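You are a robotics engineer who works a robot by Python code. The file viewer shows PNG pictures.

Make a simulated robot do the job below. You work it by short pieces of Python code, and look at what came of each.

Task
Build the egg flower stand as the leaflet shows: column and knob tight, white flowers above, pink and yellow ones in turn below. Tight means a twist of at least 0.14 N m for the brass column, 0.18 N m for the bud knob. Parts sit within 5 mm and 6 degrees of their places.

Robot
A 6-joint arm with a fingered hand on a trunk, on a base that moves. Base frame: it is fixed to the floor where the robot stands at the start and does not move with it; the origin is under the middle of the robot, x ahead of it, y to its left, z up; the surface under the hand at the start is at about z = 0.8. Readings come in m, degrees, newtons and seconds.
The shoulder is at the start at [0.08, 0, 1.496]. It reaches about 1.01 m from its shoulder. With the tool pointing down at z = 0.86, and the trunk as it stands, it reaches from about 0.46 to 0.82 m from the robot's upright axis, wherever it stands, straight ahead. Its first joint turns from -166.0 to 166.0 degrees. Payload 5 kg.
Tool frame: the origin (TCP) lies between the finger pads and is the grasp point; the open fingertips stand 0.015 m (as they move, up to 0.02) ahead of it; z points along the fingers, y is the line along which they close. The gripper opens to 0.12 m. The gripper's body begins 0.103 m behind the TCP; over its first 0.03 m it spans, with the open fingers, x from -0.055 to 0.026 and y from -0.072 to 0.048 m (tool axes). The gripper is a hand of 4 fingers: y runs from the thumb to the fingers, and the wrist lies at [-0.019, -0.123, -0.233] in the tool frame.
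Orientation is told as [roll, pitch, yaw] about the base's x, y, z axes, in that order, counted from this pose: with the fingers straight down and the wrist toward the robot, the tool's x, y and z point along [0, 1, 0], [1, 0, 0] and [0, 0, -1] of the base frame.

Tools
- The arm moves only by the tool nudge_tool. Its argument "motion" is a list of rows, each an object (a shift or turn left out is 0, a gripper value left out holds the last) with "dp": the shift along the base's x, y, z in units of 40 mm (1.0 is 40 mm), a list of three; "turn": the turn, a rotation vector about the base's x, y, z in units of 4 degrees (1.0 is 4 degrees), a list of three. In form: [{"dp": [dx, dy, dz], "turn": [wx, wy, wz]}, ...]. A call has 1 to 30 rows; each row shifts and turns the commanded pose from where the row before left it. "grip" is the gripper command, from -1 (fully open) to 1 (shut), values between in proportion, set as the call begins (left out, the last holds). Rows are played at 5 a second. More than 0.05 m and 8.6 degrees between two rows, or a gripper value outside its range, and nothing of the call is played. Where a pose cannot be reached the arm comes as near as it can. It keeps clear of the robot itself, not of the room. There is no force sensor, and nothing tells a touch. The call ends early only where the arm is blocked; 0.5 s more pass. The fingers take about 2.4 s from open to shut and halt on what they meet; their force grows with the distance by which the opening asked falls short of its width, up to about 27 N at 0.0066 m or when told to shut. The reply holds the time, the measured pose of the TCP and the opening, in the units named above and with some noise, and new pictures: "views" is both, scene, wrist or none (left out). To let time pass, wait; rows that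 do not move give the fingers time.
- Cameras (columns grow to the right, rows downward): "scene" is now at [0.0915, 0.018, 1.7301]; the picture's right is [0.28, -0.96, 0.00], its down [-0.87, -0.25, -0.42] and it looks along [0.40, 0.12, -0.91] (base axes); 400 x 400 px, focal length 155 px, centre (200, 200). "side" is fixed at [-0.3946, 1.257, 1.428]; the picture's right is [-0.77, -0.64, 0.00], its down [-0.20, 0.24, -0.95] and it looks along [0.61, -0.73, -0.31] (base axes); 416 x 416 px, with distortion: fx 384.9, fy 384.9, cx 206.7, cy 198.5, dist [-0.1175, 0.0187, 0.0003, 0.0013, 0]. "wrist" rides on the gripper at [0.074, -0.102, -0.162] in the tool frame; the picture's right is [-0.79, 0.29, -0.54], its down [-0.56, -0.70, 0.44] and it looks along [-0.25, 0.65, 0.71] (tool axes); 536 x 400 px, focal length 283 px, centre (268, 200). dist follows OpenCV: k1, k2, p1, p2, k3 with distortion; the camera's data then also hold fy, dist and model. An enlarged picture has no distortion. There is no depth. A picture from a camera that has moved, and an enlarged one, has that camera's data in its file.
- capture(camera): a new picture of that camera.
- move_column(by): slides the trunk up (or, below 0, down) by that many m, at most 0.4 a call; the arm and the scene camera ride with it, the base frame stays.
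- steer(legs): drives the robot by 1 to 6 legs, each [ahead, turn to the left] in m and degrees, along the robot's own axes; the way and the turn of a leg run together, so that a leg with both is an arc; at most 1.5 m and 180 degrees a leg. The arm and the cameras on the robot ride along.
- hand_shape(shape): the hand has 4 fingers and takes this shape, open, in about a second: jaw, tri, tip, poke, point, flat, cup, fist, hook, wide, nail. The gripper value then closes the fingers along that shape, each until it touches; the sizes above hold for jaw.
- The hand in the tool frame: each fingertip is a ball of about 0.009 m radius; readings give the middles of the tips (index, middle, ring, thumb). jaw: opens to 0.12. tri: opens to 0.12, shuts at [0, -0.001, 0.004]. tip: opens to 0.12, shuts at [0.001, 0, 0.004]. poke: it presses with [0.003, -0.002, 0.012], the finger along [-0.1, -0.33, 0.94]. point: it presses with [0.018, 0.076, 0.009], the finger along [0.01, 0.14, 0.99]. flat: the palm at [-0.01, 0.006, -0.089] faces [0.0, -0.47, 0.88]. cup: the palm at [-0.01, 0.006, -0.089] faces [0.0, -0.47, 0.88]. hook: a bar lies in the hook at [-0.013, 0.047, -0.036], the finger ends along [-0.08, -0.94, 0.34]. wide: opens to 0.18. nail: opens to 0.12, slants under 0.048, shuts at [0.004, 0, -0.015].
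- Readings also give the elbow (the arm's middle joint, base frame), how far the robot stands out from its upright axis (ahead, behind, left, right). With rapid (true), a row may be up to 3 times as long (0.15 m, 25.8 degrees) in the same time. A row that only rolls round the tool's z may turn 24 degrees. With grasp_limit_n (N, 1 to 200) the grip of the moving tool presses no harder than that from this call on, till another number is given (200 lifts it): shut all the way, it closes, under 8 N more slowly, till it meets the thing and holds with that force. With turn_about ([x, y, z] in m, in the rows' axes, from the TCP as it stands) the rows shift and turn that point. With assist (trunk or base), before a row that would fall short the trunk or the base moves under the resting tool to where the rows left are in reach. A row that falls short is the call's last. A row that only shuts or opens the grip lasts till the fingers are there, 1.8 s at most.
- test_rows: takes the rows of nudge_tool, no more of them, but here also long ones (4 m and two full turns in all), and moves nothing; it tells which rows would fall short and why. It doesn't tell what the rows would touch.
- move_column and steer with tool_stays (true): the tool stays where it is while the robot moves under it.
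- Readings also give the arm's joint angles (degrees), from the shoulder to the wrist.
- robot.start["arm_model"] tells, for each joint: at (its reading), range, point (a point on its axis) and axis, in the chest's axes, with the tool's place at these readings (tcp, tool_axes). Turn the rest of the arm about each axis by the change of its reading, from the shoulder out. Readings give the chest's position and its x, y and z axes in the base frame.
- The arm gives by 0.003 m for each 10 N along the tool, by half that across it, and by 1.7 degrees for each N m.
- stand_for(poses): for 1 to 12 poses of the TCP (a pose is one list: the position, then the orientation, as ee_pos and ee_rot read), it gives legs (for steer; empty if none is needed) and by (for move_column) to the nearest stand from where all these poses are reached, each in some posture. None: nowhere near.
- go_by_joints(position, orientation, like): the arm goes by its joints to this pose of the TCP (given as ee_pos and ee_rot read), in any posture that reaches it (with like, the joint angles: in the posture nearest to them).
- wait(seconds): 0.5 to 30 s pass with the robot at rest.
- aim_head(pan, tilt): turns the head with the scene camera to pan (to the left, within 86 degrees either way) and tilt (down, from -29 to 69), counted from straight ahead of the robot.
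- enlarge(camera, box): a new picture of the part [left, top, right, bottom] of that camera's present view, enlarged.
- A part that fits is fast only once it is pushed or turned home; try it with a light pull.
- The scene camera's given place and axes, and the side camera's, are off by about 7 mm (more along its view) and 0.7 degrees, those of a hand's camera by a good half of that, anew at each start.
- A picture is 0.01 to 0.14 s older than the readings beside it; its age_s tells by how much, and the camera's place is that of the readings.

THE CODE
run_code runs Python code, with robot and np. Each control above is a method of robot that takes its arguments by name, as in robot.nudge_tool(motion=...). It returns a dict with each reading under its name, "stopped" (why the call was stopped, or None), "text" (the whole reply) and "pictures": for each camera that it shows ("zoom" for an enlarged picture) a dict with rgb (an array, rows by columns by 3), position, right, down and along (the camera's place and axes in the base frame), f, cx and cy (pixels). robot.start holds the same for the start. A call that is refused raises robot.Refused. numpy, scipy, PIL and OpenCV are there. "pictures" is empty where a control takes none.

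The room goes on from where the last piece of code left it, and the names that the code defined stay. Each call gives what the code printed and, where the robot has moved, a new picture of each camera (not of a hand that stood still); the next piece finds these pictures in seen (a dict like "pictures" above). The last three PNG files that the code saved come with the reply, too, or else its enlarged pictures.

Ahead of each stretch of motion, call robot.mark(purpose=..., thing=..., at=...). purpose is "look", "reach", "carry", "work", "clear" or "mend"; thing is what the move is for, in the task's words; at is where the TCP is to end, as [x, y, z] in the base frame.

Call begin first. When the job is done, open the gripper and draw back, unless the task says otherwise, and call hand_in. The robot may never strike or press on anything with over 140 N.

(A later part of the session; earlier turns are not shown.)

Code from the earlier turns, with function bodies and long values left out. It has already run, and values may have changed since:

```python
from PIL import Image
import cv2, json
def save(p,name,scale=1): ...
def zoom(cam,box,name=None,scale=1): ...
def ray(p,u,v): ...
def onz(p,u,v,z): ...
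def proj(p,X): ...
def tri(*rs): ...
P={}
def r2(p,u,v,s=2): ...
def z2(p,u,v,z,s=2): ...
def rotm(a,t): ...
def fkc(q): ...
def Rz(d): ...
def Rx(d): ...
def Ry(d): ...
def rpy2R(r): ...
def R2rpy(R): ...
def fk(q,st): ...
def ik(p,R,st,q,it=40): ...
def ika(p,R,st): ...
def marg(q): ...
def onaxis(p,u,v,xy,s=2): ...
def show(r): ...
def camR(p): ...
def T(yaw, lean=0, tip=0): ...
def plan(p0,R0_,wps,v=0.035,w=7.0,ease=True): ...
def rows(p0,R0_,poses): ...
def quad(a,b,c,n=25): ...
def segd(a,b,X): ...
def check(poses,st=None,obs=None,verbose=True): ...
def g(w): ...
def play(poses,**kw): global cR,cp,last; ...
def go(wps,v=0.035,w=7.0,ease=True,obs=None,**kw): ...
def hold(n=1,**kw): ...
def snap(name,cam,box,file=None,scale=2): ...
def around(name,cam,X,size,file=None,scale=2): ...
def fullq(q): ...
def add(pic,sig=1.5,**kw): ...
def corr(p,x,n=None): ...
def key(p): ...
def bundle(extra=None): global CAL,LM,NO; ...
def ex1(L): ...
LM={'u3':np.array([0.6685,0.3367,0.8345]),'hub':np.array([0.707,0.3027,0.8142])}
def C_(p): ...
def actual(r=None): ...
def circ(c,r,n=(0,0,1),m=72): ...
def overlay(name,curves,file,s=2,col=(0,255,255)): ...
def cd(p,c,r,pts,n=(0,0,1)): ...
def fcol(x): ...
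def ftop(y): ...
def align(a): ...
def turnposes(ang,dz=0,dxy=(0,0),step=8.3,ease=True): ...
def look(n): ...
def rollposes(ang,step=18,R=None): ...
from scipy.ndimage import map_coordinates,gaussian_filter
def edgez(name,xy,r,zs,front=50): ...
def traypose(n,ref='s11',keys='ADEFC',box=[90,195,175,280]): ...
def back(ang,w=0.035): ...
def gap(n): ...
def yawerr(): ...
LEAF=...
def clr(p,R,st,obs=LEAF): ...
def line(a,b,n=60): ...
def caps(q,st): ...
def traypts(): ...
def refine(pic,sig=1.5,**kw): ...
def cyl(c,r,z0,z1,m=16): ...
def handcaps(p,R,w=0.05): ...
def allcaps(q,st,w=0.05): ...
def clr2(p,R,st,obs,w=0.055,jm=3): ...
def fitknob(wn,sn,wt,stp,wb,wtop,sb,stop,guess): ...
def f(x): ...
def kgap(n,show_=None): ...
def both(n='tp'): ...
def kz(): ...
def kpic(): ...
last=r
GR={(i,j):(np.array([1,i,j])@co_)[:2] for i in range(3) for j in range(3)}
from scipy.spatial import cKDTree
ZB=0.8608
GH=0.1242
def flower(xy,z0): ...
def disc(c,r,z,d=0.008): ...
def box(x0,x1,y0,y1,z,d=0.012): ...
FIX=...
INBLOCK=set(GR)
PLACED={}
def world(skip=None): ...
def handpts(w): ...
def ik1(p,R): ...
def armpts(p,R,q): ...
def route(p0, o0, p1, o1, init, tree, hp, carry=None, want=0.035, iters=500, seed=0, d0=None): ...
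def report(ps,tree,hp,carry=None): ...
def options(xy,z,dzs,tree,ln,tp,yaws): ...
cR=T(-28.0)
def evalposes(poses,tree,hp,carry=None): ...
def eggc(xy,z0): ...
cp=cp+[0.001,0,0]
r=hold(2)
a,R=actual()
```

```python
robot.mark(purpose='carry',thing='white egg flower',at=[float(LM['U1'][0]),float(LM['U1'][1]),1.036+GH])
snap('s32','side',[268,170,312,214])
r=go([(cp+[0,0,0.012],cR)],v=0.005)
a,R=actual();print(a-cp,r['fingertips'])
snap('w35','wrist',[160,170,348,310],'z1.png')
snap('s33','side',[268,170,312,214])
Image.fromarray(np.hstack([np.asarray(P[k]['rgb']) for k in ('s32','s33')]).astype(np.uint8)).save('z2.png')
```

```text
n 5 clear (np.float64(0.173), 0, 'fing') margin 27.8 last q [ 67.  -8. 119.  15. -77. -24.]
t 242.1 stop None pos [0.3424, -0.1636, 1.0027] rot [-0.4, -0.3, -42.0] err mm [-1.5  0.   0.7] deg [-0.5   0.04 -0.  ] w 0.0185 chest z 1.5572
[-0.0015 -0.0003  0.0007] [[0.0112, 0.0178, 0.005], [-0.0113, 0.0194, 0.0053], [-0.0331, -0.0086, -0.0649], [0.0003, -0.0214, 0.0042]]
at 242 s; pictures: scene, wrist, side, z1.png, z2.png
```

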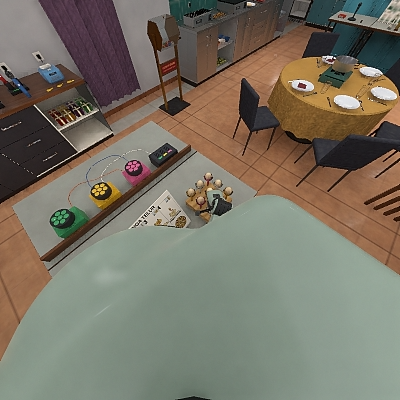

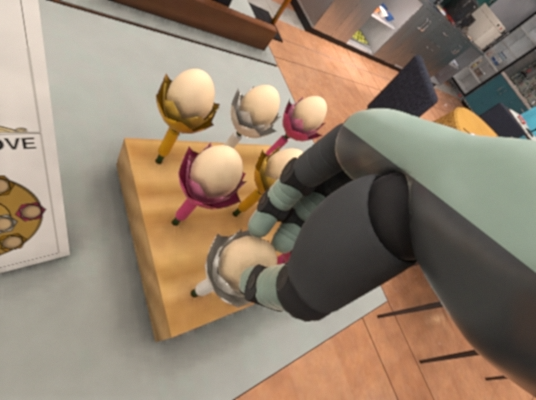

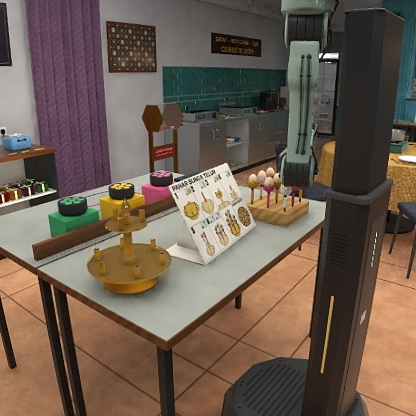

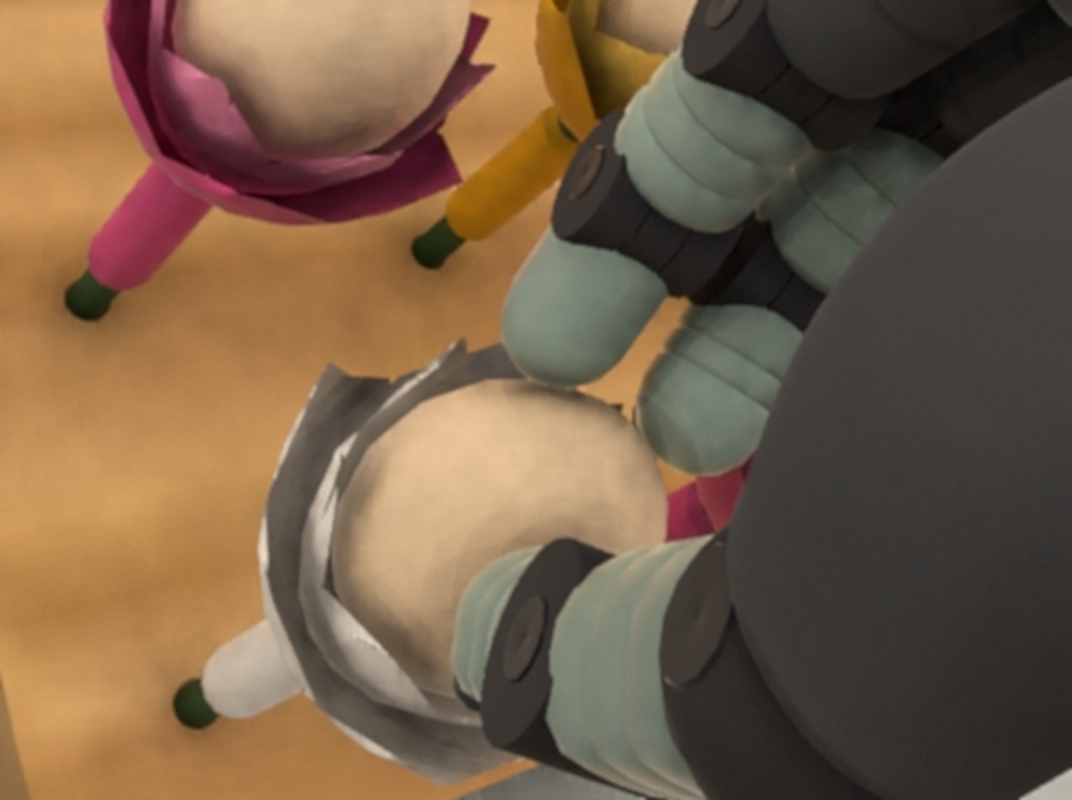

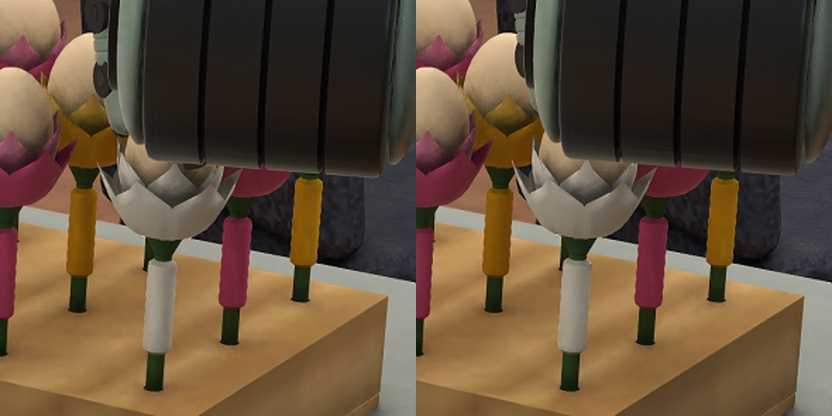

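```python
robot.mark(purpose='mend',thing='white egg flower',at=[float(GR[2,0][0]),float(GR[2,0][1]),0.969])
r=hold(1,grip=g(0.076));print(r['fingertips'])
r=go([(np.r_[GR[2,0],0.969],T(-42.6))],v=0.012)
print(actual()[0]-cp,r['fingertips'])
snap('w36','wrist',[150,160,365,320],'z2.png')
```

```text
t 244.0 stop None pos [0.3431, -0.1631, 1.001] rot [-0.4, -0.2, -42.0] err mm [-0.8  0.5 -1. ] deg [-0.43  0.12 -0.  ] w 0.0739 chest z 1.5572
[[0.0116, 0.0458, 0.0059], [-0.0114, 0.0466, 0.0053], [-0.0331, -0.0086, -0.0649], [0.0, -0.0476, 0.0032]]
n 5 clear (np.float64(0.163), 4, 'fing') margin 28.4 last q [ 67.  -9. 115.  15. -72. -25.]
t 245.4 stop None pos [0.3433, -0.1644, 0.968] rot [-0.2, -0.1, -43.0] err mm [-0.6 -0.8 -1. ] deg [-0.21  0.06 -0.4 ] w 0.0739 chest z 1.5572
[-0.0018 -0.0008 -0.0011] [[0.0116, 0.0458, 0.0059], [-0.0114, 0.0466, 0.0053], [-0.0331, -0.0086, -0.0649], [0.0, -0.0476, 0.0032]]
at 245 s; pictures: scene, wrist, side, z2.png
```

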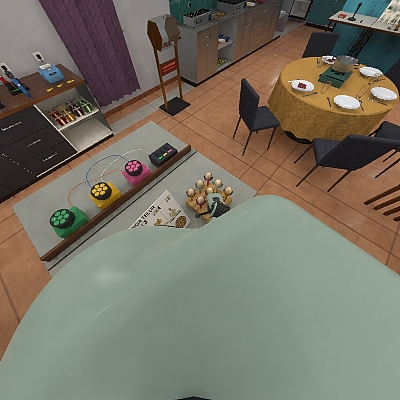

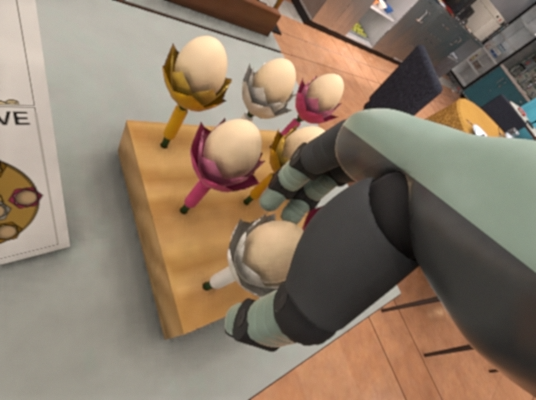

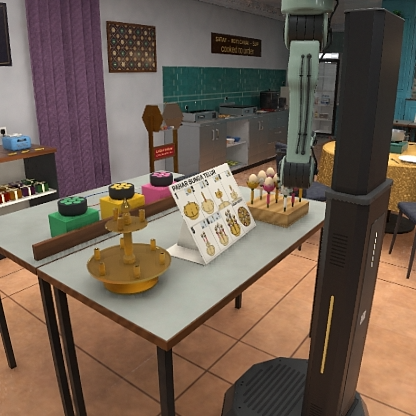

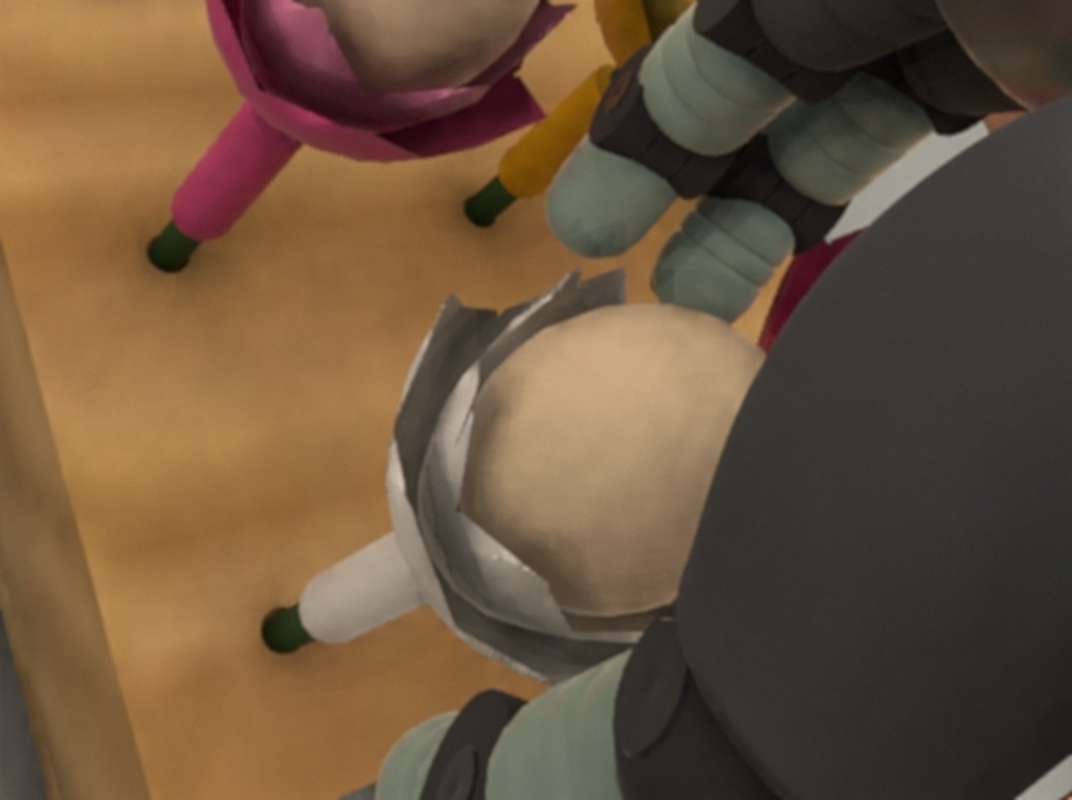

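```python
r=hold(1,grip=1,grasp_limit_n=12);print(r['fingertips'])
r=hold(2);print(r['fingertips'])
a,R=actual();print(a-cp)
snap('w37','wrist',[150,160,365,320],'z1.png')
snap('s37','side',[268,170,312,214],'z2.png')
```

```text
t 246.7 stop None pos [0.3435, -0.1645, 0.968] rot [-0.2, -0.2, -43.0] err mm [-0.4 -0.9 -1. ] deg [-0.28 -0.01 -0.4 ] w 0.0547 chest z 1.5572
[[0.0112, 0.0331, 0.0051], [-0.0106, 0.0371, 0.0048], [-0.0331, -0.0086, -0.0649], [-0.0002, -0.0402, 0.0042]]
t 247.6 stop None pos [0.3433, -0.1645, 0.9678] rot [-0.2, -0.2, -43.0] err mm [-0.6 -0.9 -1.2] deg [-0.28 -0.01 -0.4 ] w 0.0503 chest z 1.5572
[[0.0112, 0.0331, 0.0051], [-0.0111, 0.0354, 0.0039], [-0.0324, -0.0065, -0.0747], [-0.0005, -0.0367, 0.0034]]
[-0.0017 -0.0009 -0.0013]
at 248 s; pictures: scene, wrist, side, z1.png, z2.png
```

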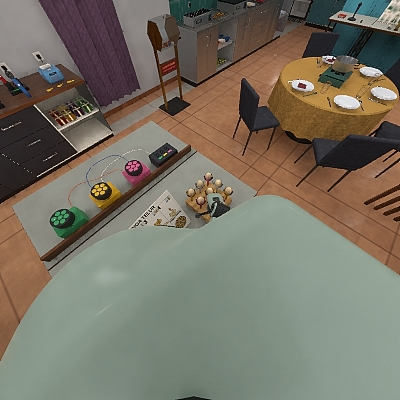

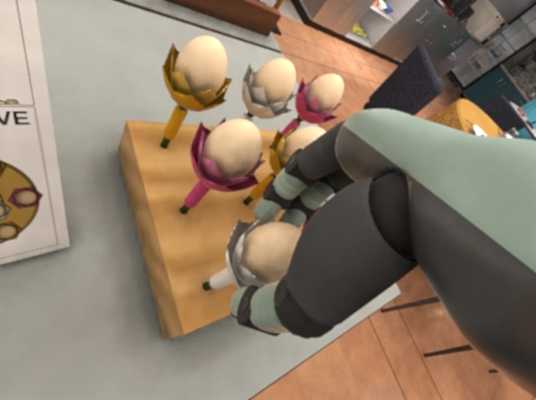

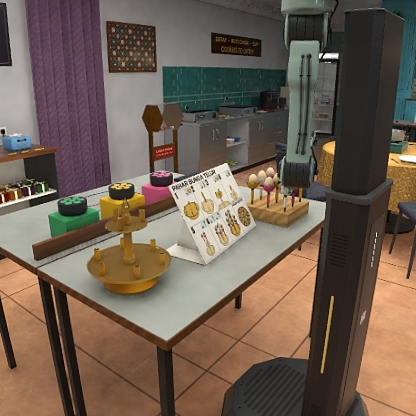

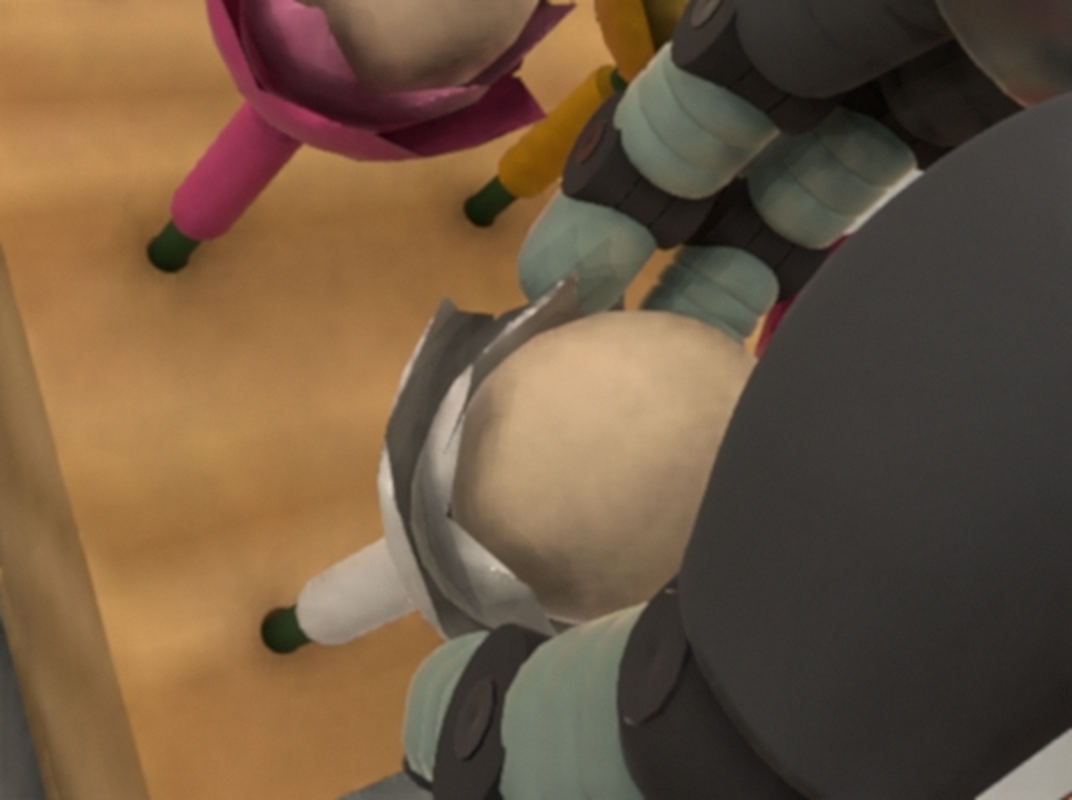

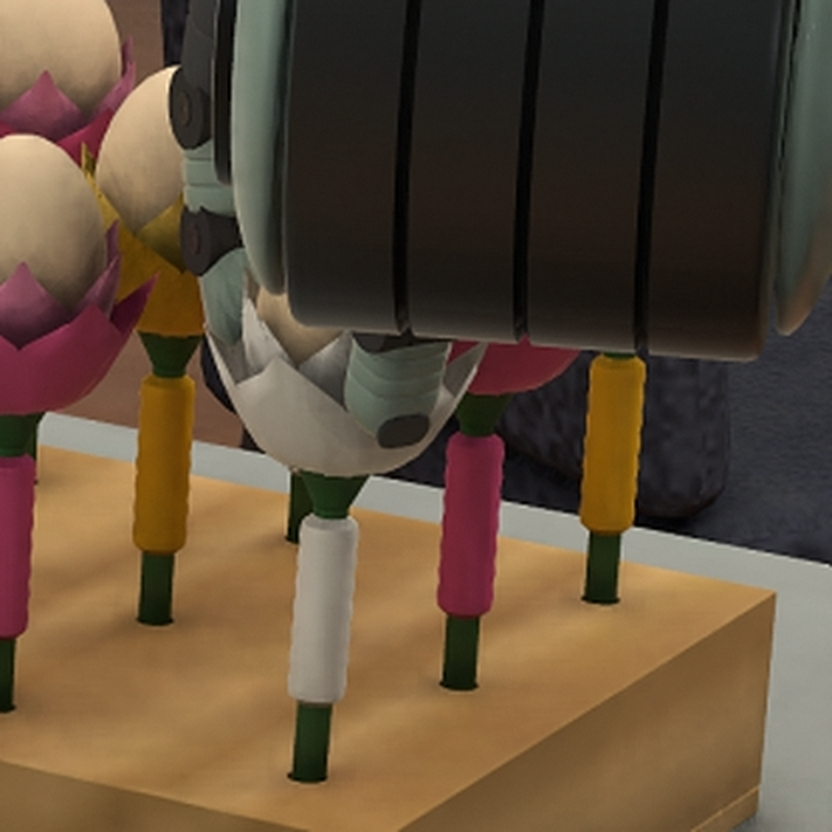

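```python
robot.mark(purpose='carry',thing='white egg flower',at=[float(LM['U1'][0]),float(LM['U1'][1]),1.144])
r=go([(cp+[0,0,0.012],cR)],v=0.005)
a,R=actual();print(a-cp,r['fingertips'])
snap('w38','wrist',[150,160,365,320],'z1.png')
snap('s38','side',[268,170,312,214],'z2.png')
```

```text
n 5 clear (np.float64(0.164), 0, 'fing') margin 30.7 last q [ 67.  -9. 116.  15. -74. -25.]
t 248.9 stop None pos [0.3445, -0.1633, 0.9805] rot [-0.3, -0.2, -43.0] err mm [ 0.6  0.3 -0.5] deg [-0.36  0.06 -0.4 ] w 0.0502 chest z 1.5572
[-0.0007 -0.0006 -0.0001] [[0.0112, 0.0331, 0.0051], [-0.0111, 0.0354, 0.0039], [-0.033, -0.0051, -0.078], [-0.0005, -0.0367, 0.0034]]
at 249 s; pictures: scene, wrist, side, z1.png, z2.png
```

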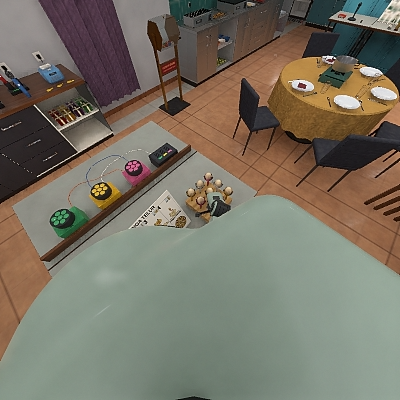

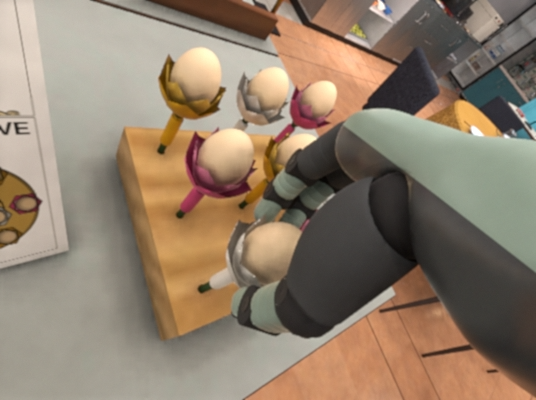

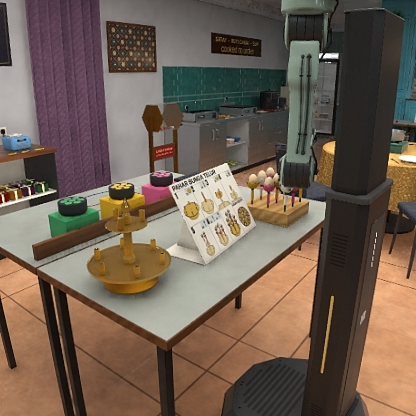

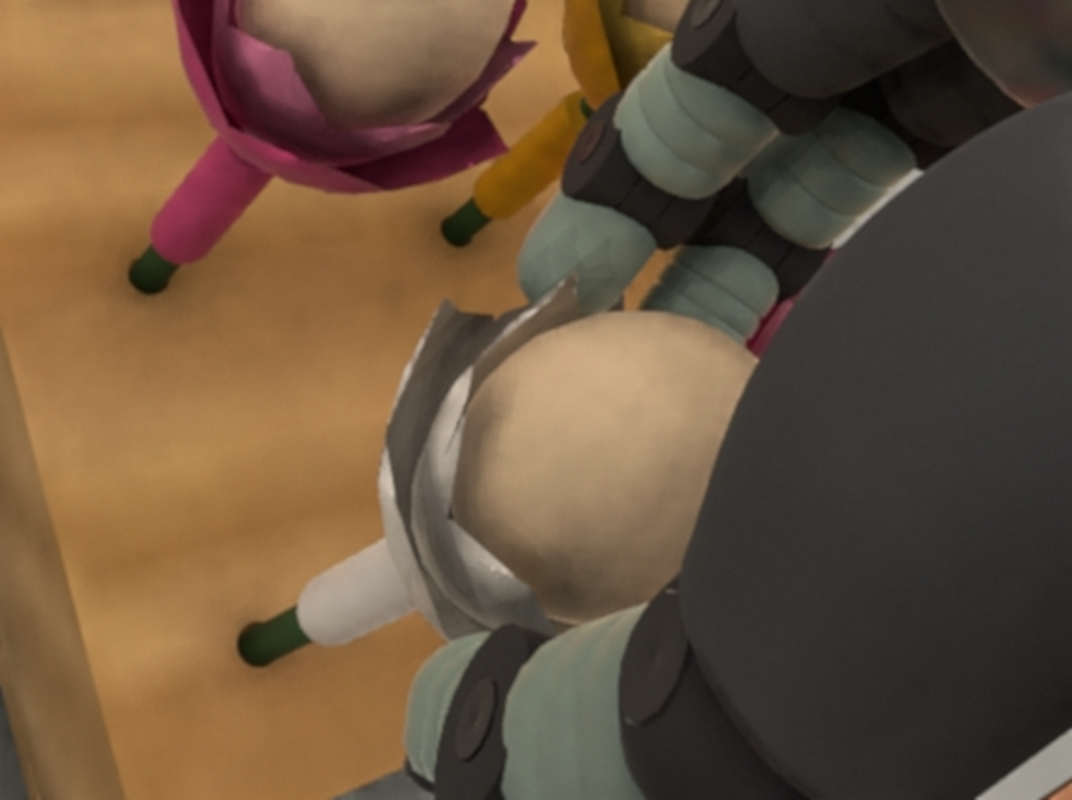

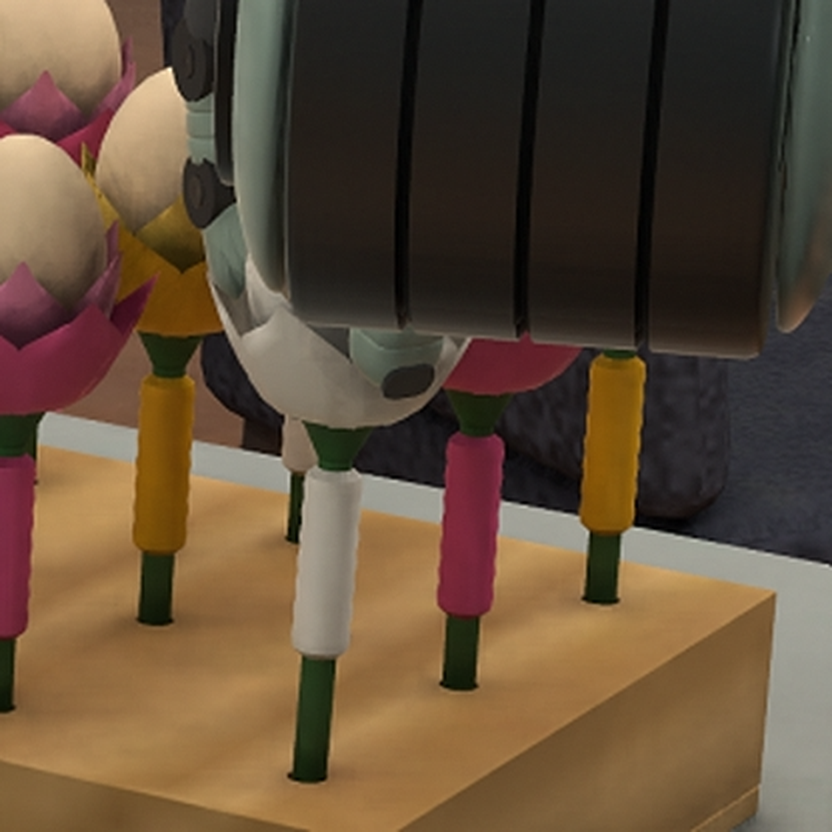

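```python
GH=0.1072
r=go([(cp+[0,0,0.06],cR)],v=0.018)
a,R=actual();print(a-cp,r['fingertips'])
snap('w39','wrist',[150,200,311,320],'z1.png')
snap('s39','side',[268,170,312,214],'z2.png')
```

```text
n 6 clear (np.float64(0.171), 0, 'fing') margin 22.6 last q [ 67.  -6. 124.  15. -84. -22.]
t 250.4 stop None pos [0.3429, -0.1635, 1.0402] rot [-0.3, -0.2, -43.0] err mm [-1.   0.1 -0.8] deg [-0.36  0.06 -0.4 ] w 0.0502 chest z 1.5572
[-0.0012 -0.0003 -0.0005] [[0.0112, 0.0331, 0.0051], [-0.0111, 0.0354, 0.0039], [-0.033, -0.0051, -0.078], [-0.0005, -0.0367, 0.0034]]
at 250 s; pictures: scene, wrist, side, z1.png, z2.png
```

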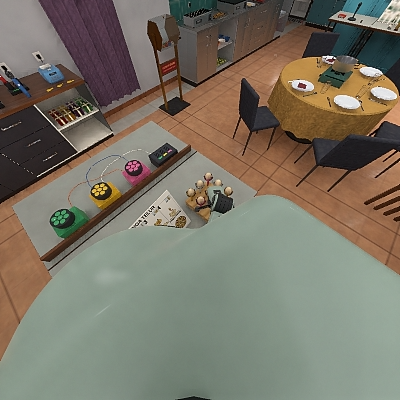

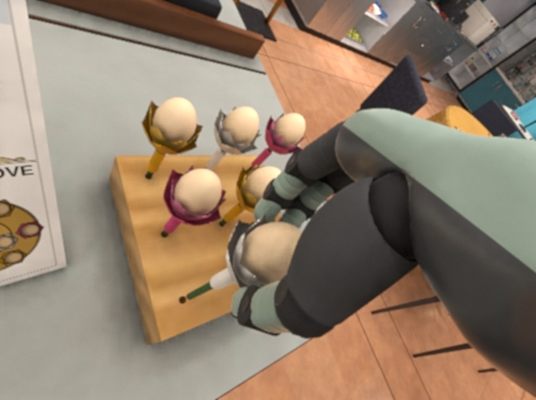

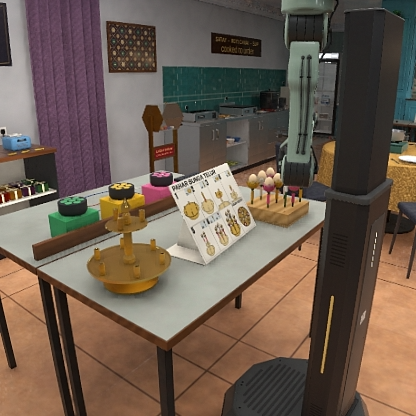

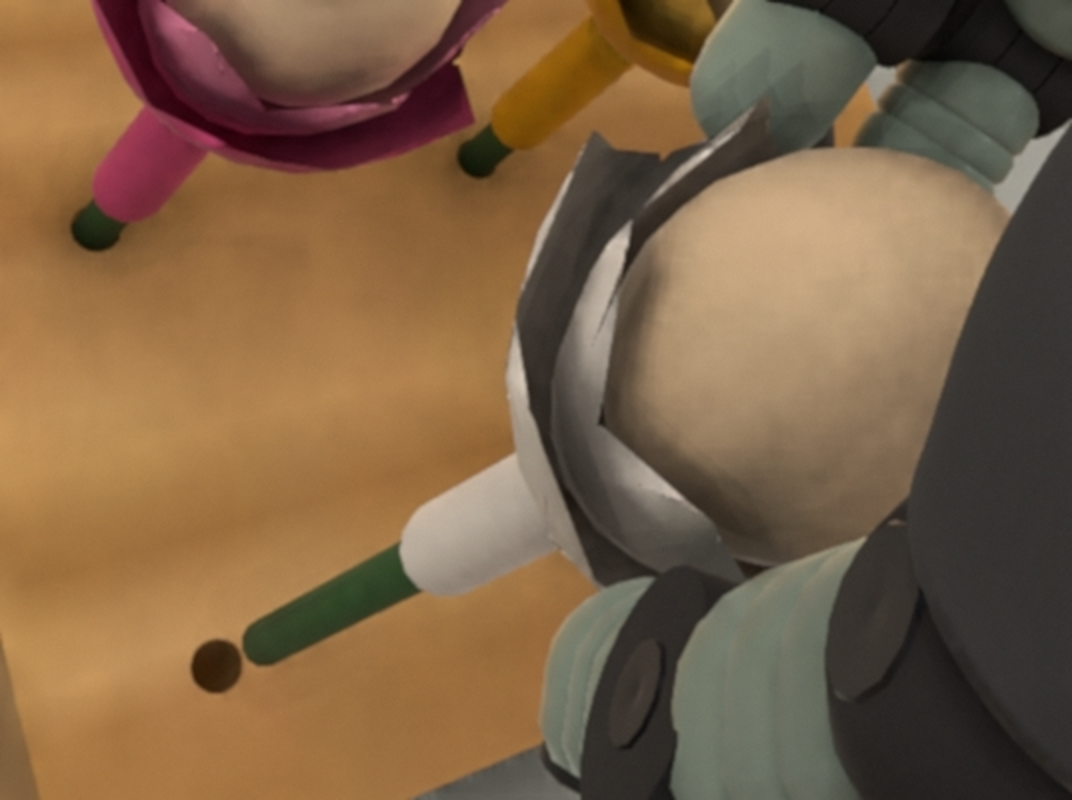

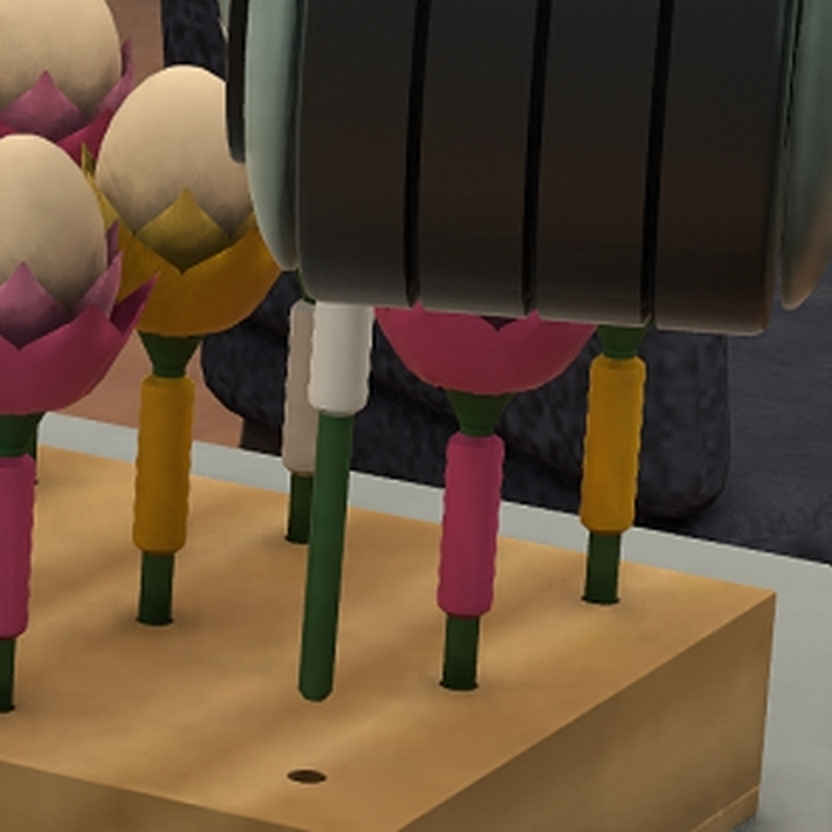

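```python
STEM=0.053;DEP=0.035;LEN=GH+STEM
FH=np.r_[np.linspace(-STEM,0.07,14),0.09,0.1,0.112,0.122];FR=np.r_[[0.004]*8,[0.007]*6,0.022,0.032,0.029,0.021]
def placed(k): 
    z0=LM[k][2]-DEP+STEM;return np.vstack([flower(LM[k],z0),cyl(LM[k],0.004,LM[k][2],z0,5)])
def world(skip=None):
    return cKDTree(np.vstack([FIX]+[flower(GR[k],ZB) for k in INBLOCK if k!=skip]+[placed(k) for k in PLACED if k!=skip]))
HO=handpts(0.076);HC=handpts(0.052)
def stemtip(name,Xtip,Xup,dbg=False):
    """returns tip-centre pixel and axis direction (1x px) from the green stem"""
    p=C_(name);im=np.asarray(p['rgb']).astype(np.float32);im=cv2.resize(im,None,fx=2,fy=2,interpolation=cv2.INTER_CUBIC)
    gness=(im[...,1]-im[...,0])/(im[...,1]+im[...,0]+10);m=((gness>0.06)&(im[...,1]<150)&((im[...,1]-im[...,2])/(im[...,1]+im[...,2]+10)>0.06)).astype(np.uint8)
    m=cv2.morphologyEx(m,cv2.MORPH_OPEN,np.ones((3,3),np.uint8))
    n,lab,stt,cen=cv2.connectedComponentsWithStats(m);u0,u1=proj(p,Xtip)*2,proj(p,Xup)*2
    mid=(u0+u1)/2;dist=(Xtip-p['position'])@p['along'];rp=0.0038*p['f']*2/dist
    best=None
    for i in range(1,n):
        if stt[i,4]<rp*rp*2: continue
        ys,xs=np.nonzero(lab==i);d=np.hypot(xs-mid[0],ys-mid[1]).min()
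        if best is None or d<best[0]: best=(d,xs,ys)
    Q=np.c_[best[1],best[2]]+0.5;ax=(u0-u1)/np.linalg.norm(u0-u1)
    for it in range(3):
        nrm=np.array([-ax[1],ax[0]]);s=Q@ax;t=Q@nrm;smax=np.percentile(s,99.9)
        ss=np.arange(smax-1.3*rp,max(s.min()+1.2*rp,smax-14*rp),-1.5);tm=[];sk=[]
        for s_ in ss:
            k=np.abs(s-s_)<0.8
            if k.sum()>2 and 1.5*rp<np.ptp(t[k])<3.2*rp: tm.append((t[k].min()+t[k].max())/2);sk.append(s_)
        co=np.polyfit(sk,tm,1);ax2=ax+co[0]*nrm;end=smax*ax+np.polyval(co,smax)*nrm;ax=ax2/np.linalg.norm(ax2)
    v=Xtip-p['position'];v/=np.linalg.norm(v);ca=abs(v@((Xup-Xtip)/np.linalg.norm(Xup-Xtip)))
    tip=end-ax*rp*max(0.75*ca,ca-0.25*np.sqrt(1-ca*ca))
    return tip,ax,end
tipw,axw,_=stemtip('w39',a-[0,0,LEN],a-[0,0,LEN-0.07]);tips,axs_,_=stemtip('s39',a-[0,0,LEN],a-[0,0,LEN-0.07]);print(tipw,tips)
X,e=tri(r2(C_('w39'),*tipw),r2(C_('s39'),*tips));print(X,e,'in tool',R.T@(X-a))
INBLOCK.discard((2,0));tr=world();Rg=cR.copy()
ph=np.r_[LM['U1'][:2],1.036+LEN+0.02]
w_,x=route(cp,(-42.6,0,0),ph,(65,0,0),[[0.36,-0.12,1.12,-40],[0.50,-0.06,1.22,-25],[0.62,0.2,1.22,0],[0.53,0.55,1.25,40]],tr,HC,carry=Rg,iters=500,want=0.035)
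print(x)
ps=plan(cp,cR,w_+[(ph-[0,0,0.014],T(65))],0.036,7);report(ps,tr,HC,Rg)
print(robot.test_rows(motion=rows(cp,cR,ps[::2]+ps[-1:]))['text'])
```

```text
[267.3159 641.5339] [317.5529 693.604 ]
[ 0.3429 -0.1655  0.8815] [0.0002, 0.0002] in tool [-0.0003  0.0008  0.159 ]
[[  0.3659  -0.112    1.1329 -42.0913]
 [  0.4805  -0.105    1.1847 -30.6846]
 [  0.6573  -0.0093   1.1899  -7.2474]
 [  0.5081   0.629    1.2448  39.0145]]
rows 37 min clear 0.006 flower at 36 joint margin 4.6 at 22 
  [ 34  44  43  38  34  41  51  49  38  31  50  74  86  85  89  93  94  95  96  95  94  93  90  98 100  82  56  42  42  44  42  39  32  28  24  15   5]
every row is in reach
fingertips at the last pose, as now bent (base frame): [[0.456, 0.663, 1.197], [0.477, 0.655, 1.198], [0.48, 0.61, 1.28], [0.437, 0.595, 1.198]]
at 250 s; pictures: scene, wrist, side
```

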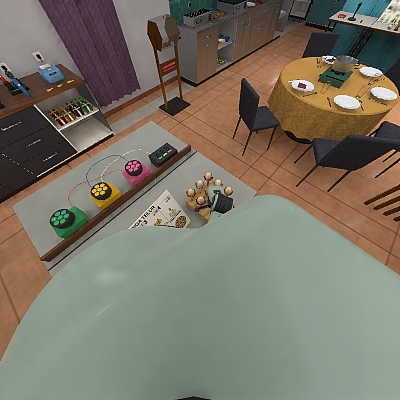

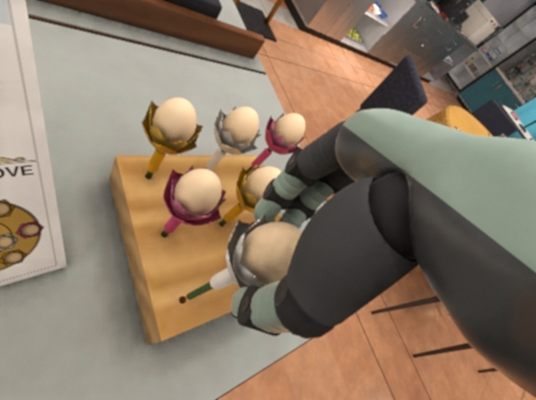

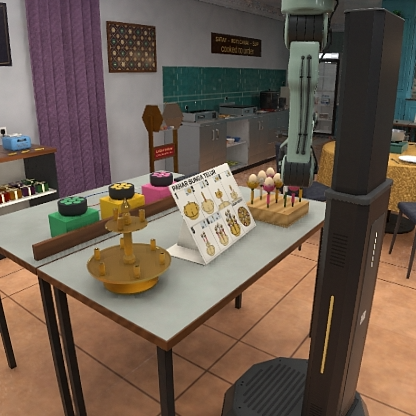

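```python
def fit30(wps,v=0.036,w=7):
    while True:
        ps=plan(cp,cR,wps,v,w)
        if len(ps)<=30 or v>0.047: return ps
        v+=0.001;w=min(w+0.15,8.3)
ps=fit30(w_[:-1]+[(ph-[0,0,0.008],T(65))]);report(ps,tr,HC,Rg)
r=play(ps)
r=hold(1)
def hover(k,file=True):
    global a,R
    a,R=actual();up=(R@Rg.T)[:,2];Xt=a-LEN*up
    around('wh','wrist',LM[k]+[0,0,0.015],70);around('sh','side',LM[k]+[0,0,0.02],44)
    tw,axw,_=stemtip('wh',Xt,Xt+0.07*up);ts,axs_,_=stemtip('sh',Xt,Xt+0.07*up)
    X,e=tri(r2(C_('wh'),*tw),r2(C_('sh'),*ts));print('tip-socket mm',((X-LM[k])*1000).round(1),e,'tip-tcp',((X-a)*1000).round(1),'tcp-cmd',((a-cp)*1000).round(1))
    if file:
        overlay('wh',[circ(LM[k],0.008,m=40),circ(X,0.0036,m=24)],'z1.png');overlay('sh',[circ(LM[k],0.008,m=40),circ(X,0.0036,m=24)],'z2.png')
    print('socket px',(proj(C_('wh'),LM[k])*2).round(1),(proj(C_('sh'),LM[k])*2).round(1))
    return X,tw,ts
X,tw,ts=hover('U1')
```

```text
rows 37 min clear 0.01 flower at 36 joint margin 4.5 at 23 
  [ 34  44  43  38  34  41  51  49  38  31  50  74  86  85  89  93  94  95  95  95  93  92  89  97 100  82  55  42  42  43  42  39  32  25  20  11  10]
t 257.0 stop None pos [0.5256, 0.6154, 1.2433] rot [-0.1, -0.3, 34.7] err mm [-1.5 -0.7 -0.3] deg [ 0.09 -0.3   0.07] w 0.0489 chest z 1.5572
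t 258.9 stop None pos [0.4517, 0.6275, 1.2063] rot [-0.3, -0.2, 64.7] err mm [-1.3 -0.1 -1.9] deg [ 0.05 -0.36 -0.3 ] w 0.0489 chest z 1.5572
t 259.1 stop None pos [0.4516, 0.6274, 1.2066] rot [-0.2, -0.2, 64.7] err mm [-1.4 -0.2 -1.6] deg [ 0.1  -0.27 -0.3 ] w 0.0489 chest z 1.5572
tip-socket mm [ 0.9  1.5 12.2] [0.0002, 0.0002] tip-tcp [   2.3    1.4 -159.2] tcp-cmd [-1.4  0.  -0.8]
socket px [468.1 381.3] [441.  544.2]
at 259 s; pictures: scene, wrist, side, z1.png, z2.png
```

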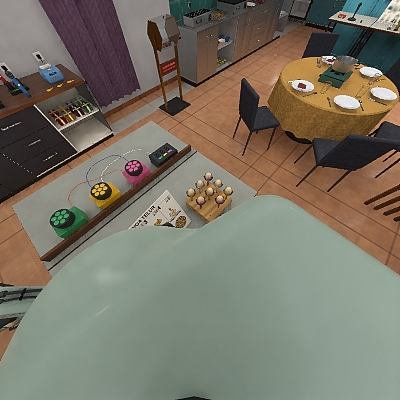

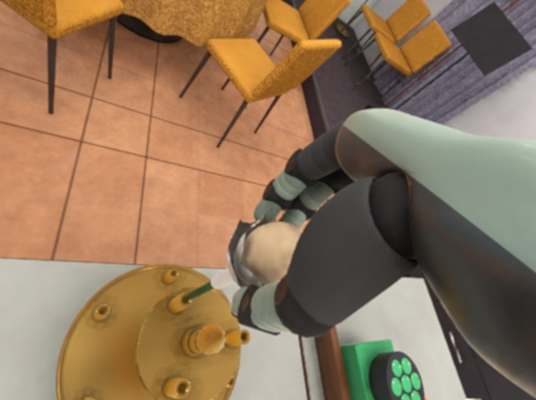

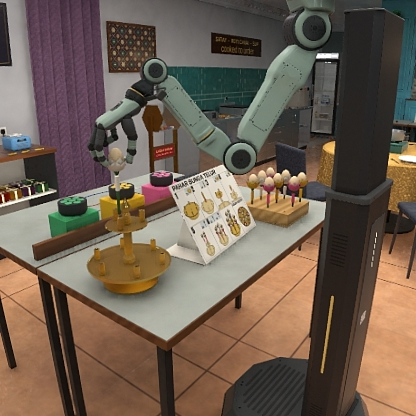

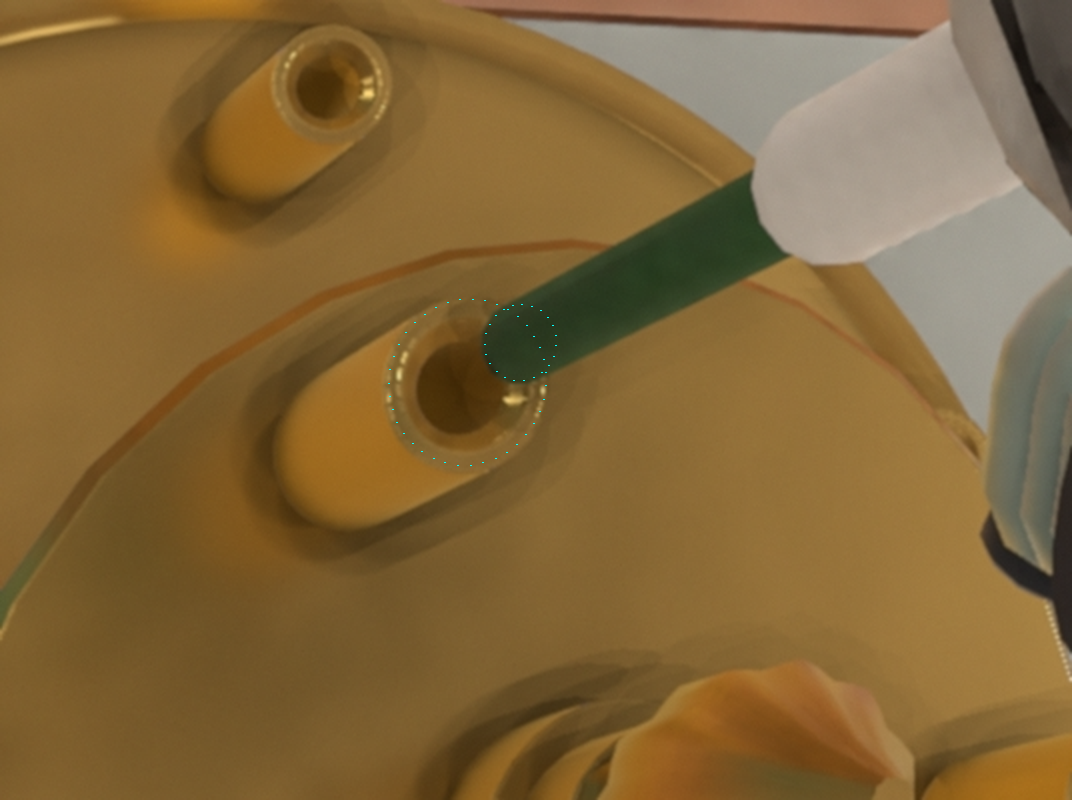

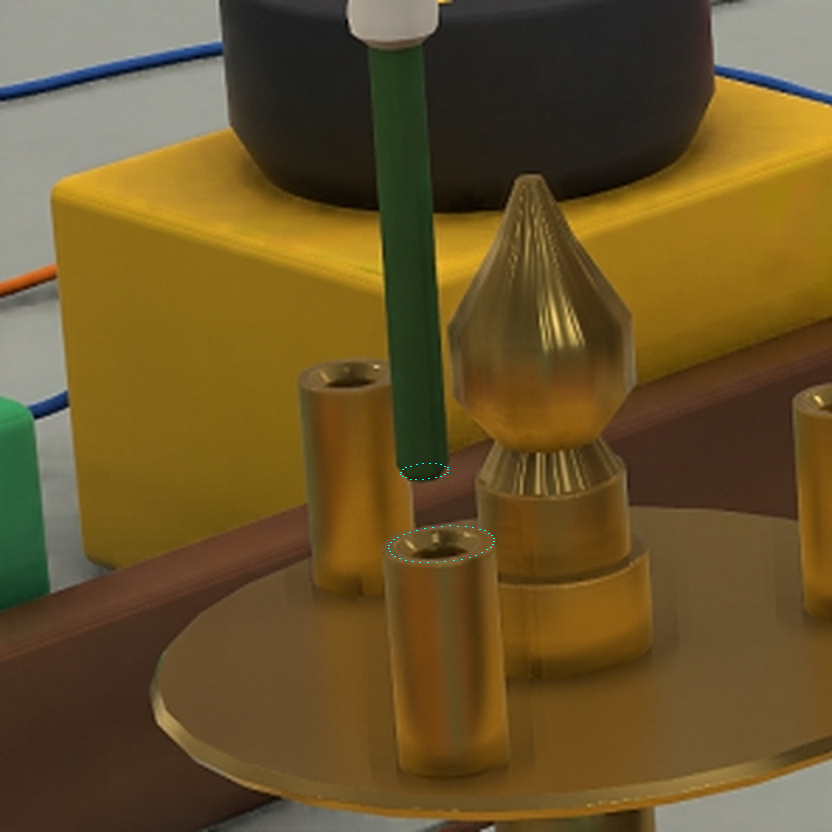

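```python
def insert(k,X,depth,sock=None):
    sock=LM[k] if sock is None else sock
    Rc=align(a-X);L=np.linalg.norm(a-X)
    e=a-cp
    top=np.r_[sock[:2],sock[2]+L]-e*0.6
    r=go([(top+[0,0,0.004],Rc@cR),(top+[0,0,-0.004],Rc@cR)][:1]+[(top+[0,0,-depth],Rc@cR)],v=0.006,obs=LEAF)
    return r
def seat(k,file='z2.png'):
    a,R=actual();print('tcp-cmd',((a-cp)*1000).round(1),'tcp above socket',round(a[2]-LM[k][2],4),last['fingertips'])
    around('sd','side',LM[k]+[0,0,0.06],80,file)
    p=C_('sd');im=np.asarray(p['rgb']).astype(float);zs=np.arange(0.005,0.09,0.0002);uv=proj(p,LM[k]+zs[:,None]*[0,0,1.])-0.5
    c=np.array([map_coordinates(im[...,i],[uv[:,1],uv[:,0]],order=1) for i in range(3)]);gn=(c[1]-c[0])/(c[1]+c[0]+10)
    i=np.nonzero(gn<0.03)[0];i=i[zs[i]>0.012];h=zs[i[0]] if len(i) else None
    print('sleeve above socket',h,'-> depth',None if h is None else round(0.0705-h,4));return h
r=insert('U1',X,0.025);seat('U1');
```

```text
n 9 clear (np.float64(0.212), 1, 'fore') margin 9.1 last q [ -46.   20.  116.   11. -101.  -13.]
t 261.3 stop None pos [0.4542, 0.6284, 1.1717] rot [0.2, 0.6, 64.7] err mm [0.4 0.8 1. ] deg [ 0.06 -0.39 -0.3 ] w 0.0489 chest z 1.5572
tcp-cmd [0.  0.6 0.6] tcp above socket 0.1353 [[0.0113, 0.0317, 0.0051], [-0.0108, 0.0347, 0.0049], [-0.033, -0.0051, -0.078], [-0.0005, -0.0367, 0.0034]]
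sleeve above socket 0.04479999999999993 -> depth 0.0257
at 261 s; pictures: scene, wrist, side, z2.png
```

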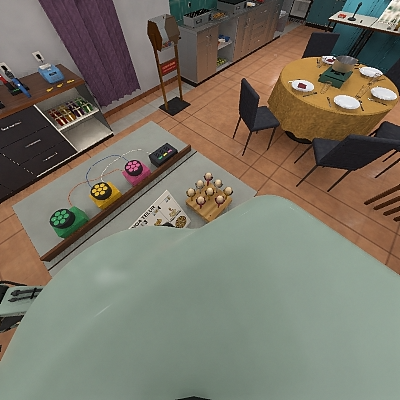

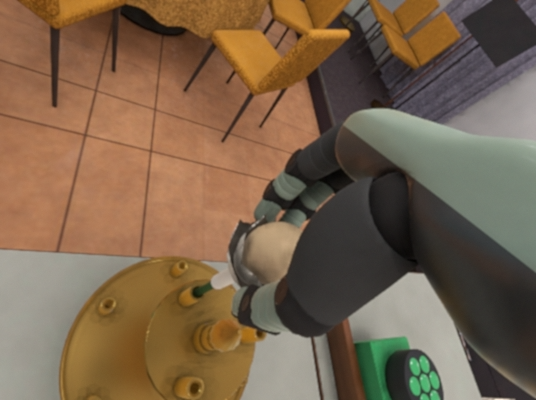

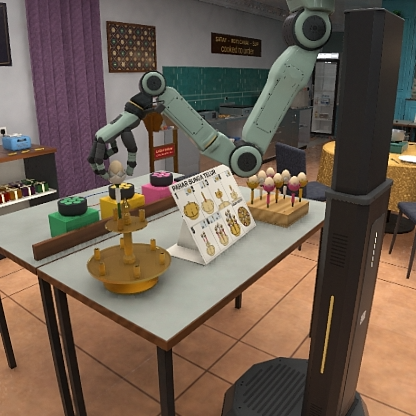

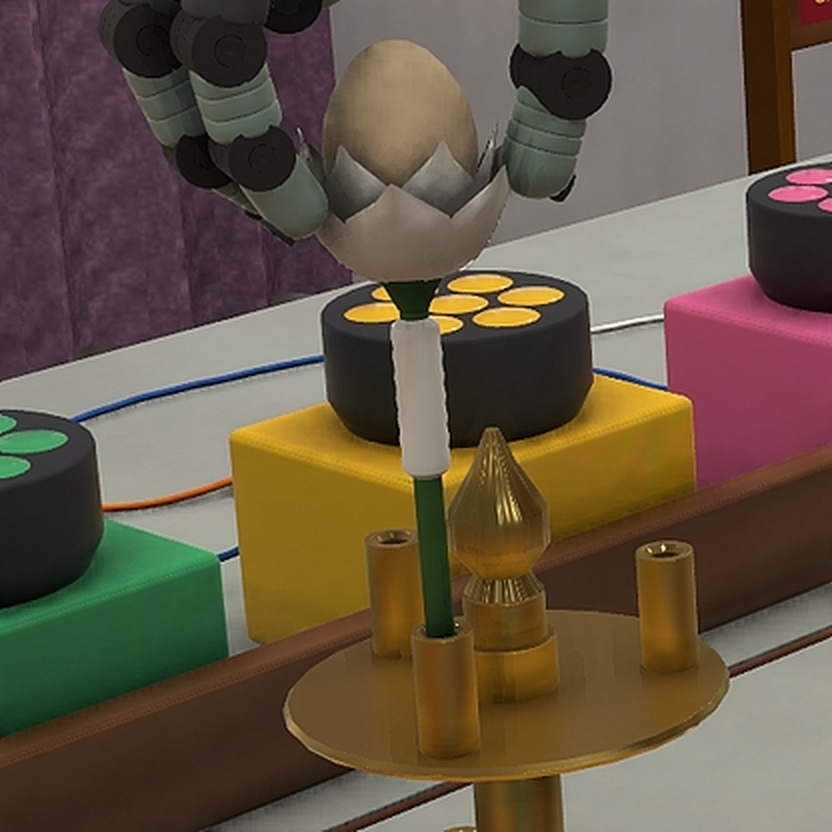

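```python
robot.mark(purpose='work',thing='white egg flower',at=[float(cp[0]),float(cp[1]),1.160])
h0=0.0448
for dz in (0.007,0.004,0.003):
    r=go([(cp+[0,0,-dz],cR)],v=0.003);h=seat('U1')
    if h0-h<dz-0.0015: break
    h0=h
```

```text
n 5 clear (np.float64(0.215), 1, 'fore') margin 14.0 last q [ -46.   19.  116.   11. -100.  -13.]
t 262.6 stop None pos [0.4542, 0.6287, 1.1642] rot [0.1, 0.6, 64.7] err mm [0.4 1.1 0.5] deg [ 0.02 -0.48 -0.3 ] w 0.0493 chest z 1.5572
tcp-cmd [-0.4  0.9 -0.1] tcp above socket 0.1276 [[0.0113, 0.0317, 0.0051], [-0.0108, 0.0347, 0.0049], [-0.033, -0.0051, -0.078], [0.0011, -0.0362, 0.0031]]
sleeve above socket 0.037999999999999944 -> depth 0.0325
n 2 clear (np.float64(0.215), 0, 'fore') margin 15.3 last q [-46.  19. 115.  11. -99. -13.]
t 263.4 stop None pos [0.4531, 0.6282, 1.1584] rot [0.1, 0.6, 64.7] err mm [-0.7  0.6 -1.3] deg [ 0.02 -0.48 -0.3 ] w 0.0493 chest z 1.5572
tcp-cmd [-0.8  0.9 -1.4] tcp above socket 0.1223 [[0.0113, 0.0317, 0.0051], [-0.0108, 0.0347, 0.0049], [-0.033, -0.0051, -0.078], [0.0011, -0.0362, 0.0031]]
sleeve above socket 0.032799999999999954 -> depth 0.0377
n 1 clear (np.float64(0.215), 0, 'fore') margin 16.0 last q [-46.  19. 115.  11. -99. -13.]
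t 263.8 stop None pos [0.4537, 0.6282, 1.158] rot [0.1, 0.5, 64.7] err mm [-0.1  0.6  1.3] deg [ 0.11 -0.52 -0.3 ] w 0.0499 chest z 1.5573
tcp-cmd [-0.7  1.3  1.4] tcp above socket 0.1221 [[0.0113, 0.0317, 0.0051], [-0.0108, 0.0347, 0.0049], [-0.033, -0.0051, -0.078], [0.0011, -0.0362, 0.0031]]
sleeve above socket 0.03239999999999995 -> depth 0.0381
at 264 s; pictures: scene, wrist, side, z2.png
```

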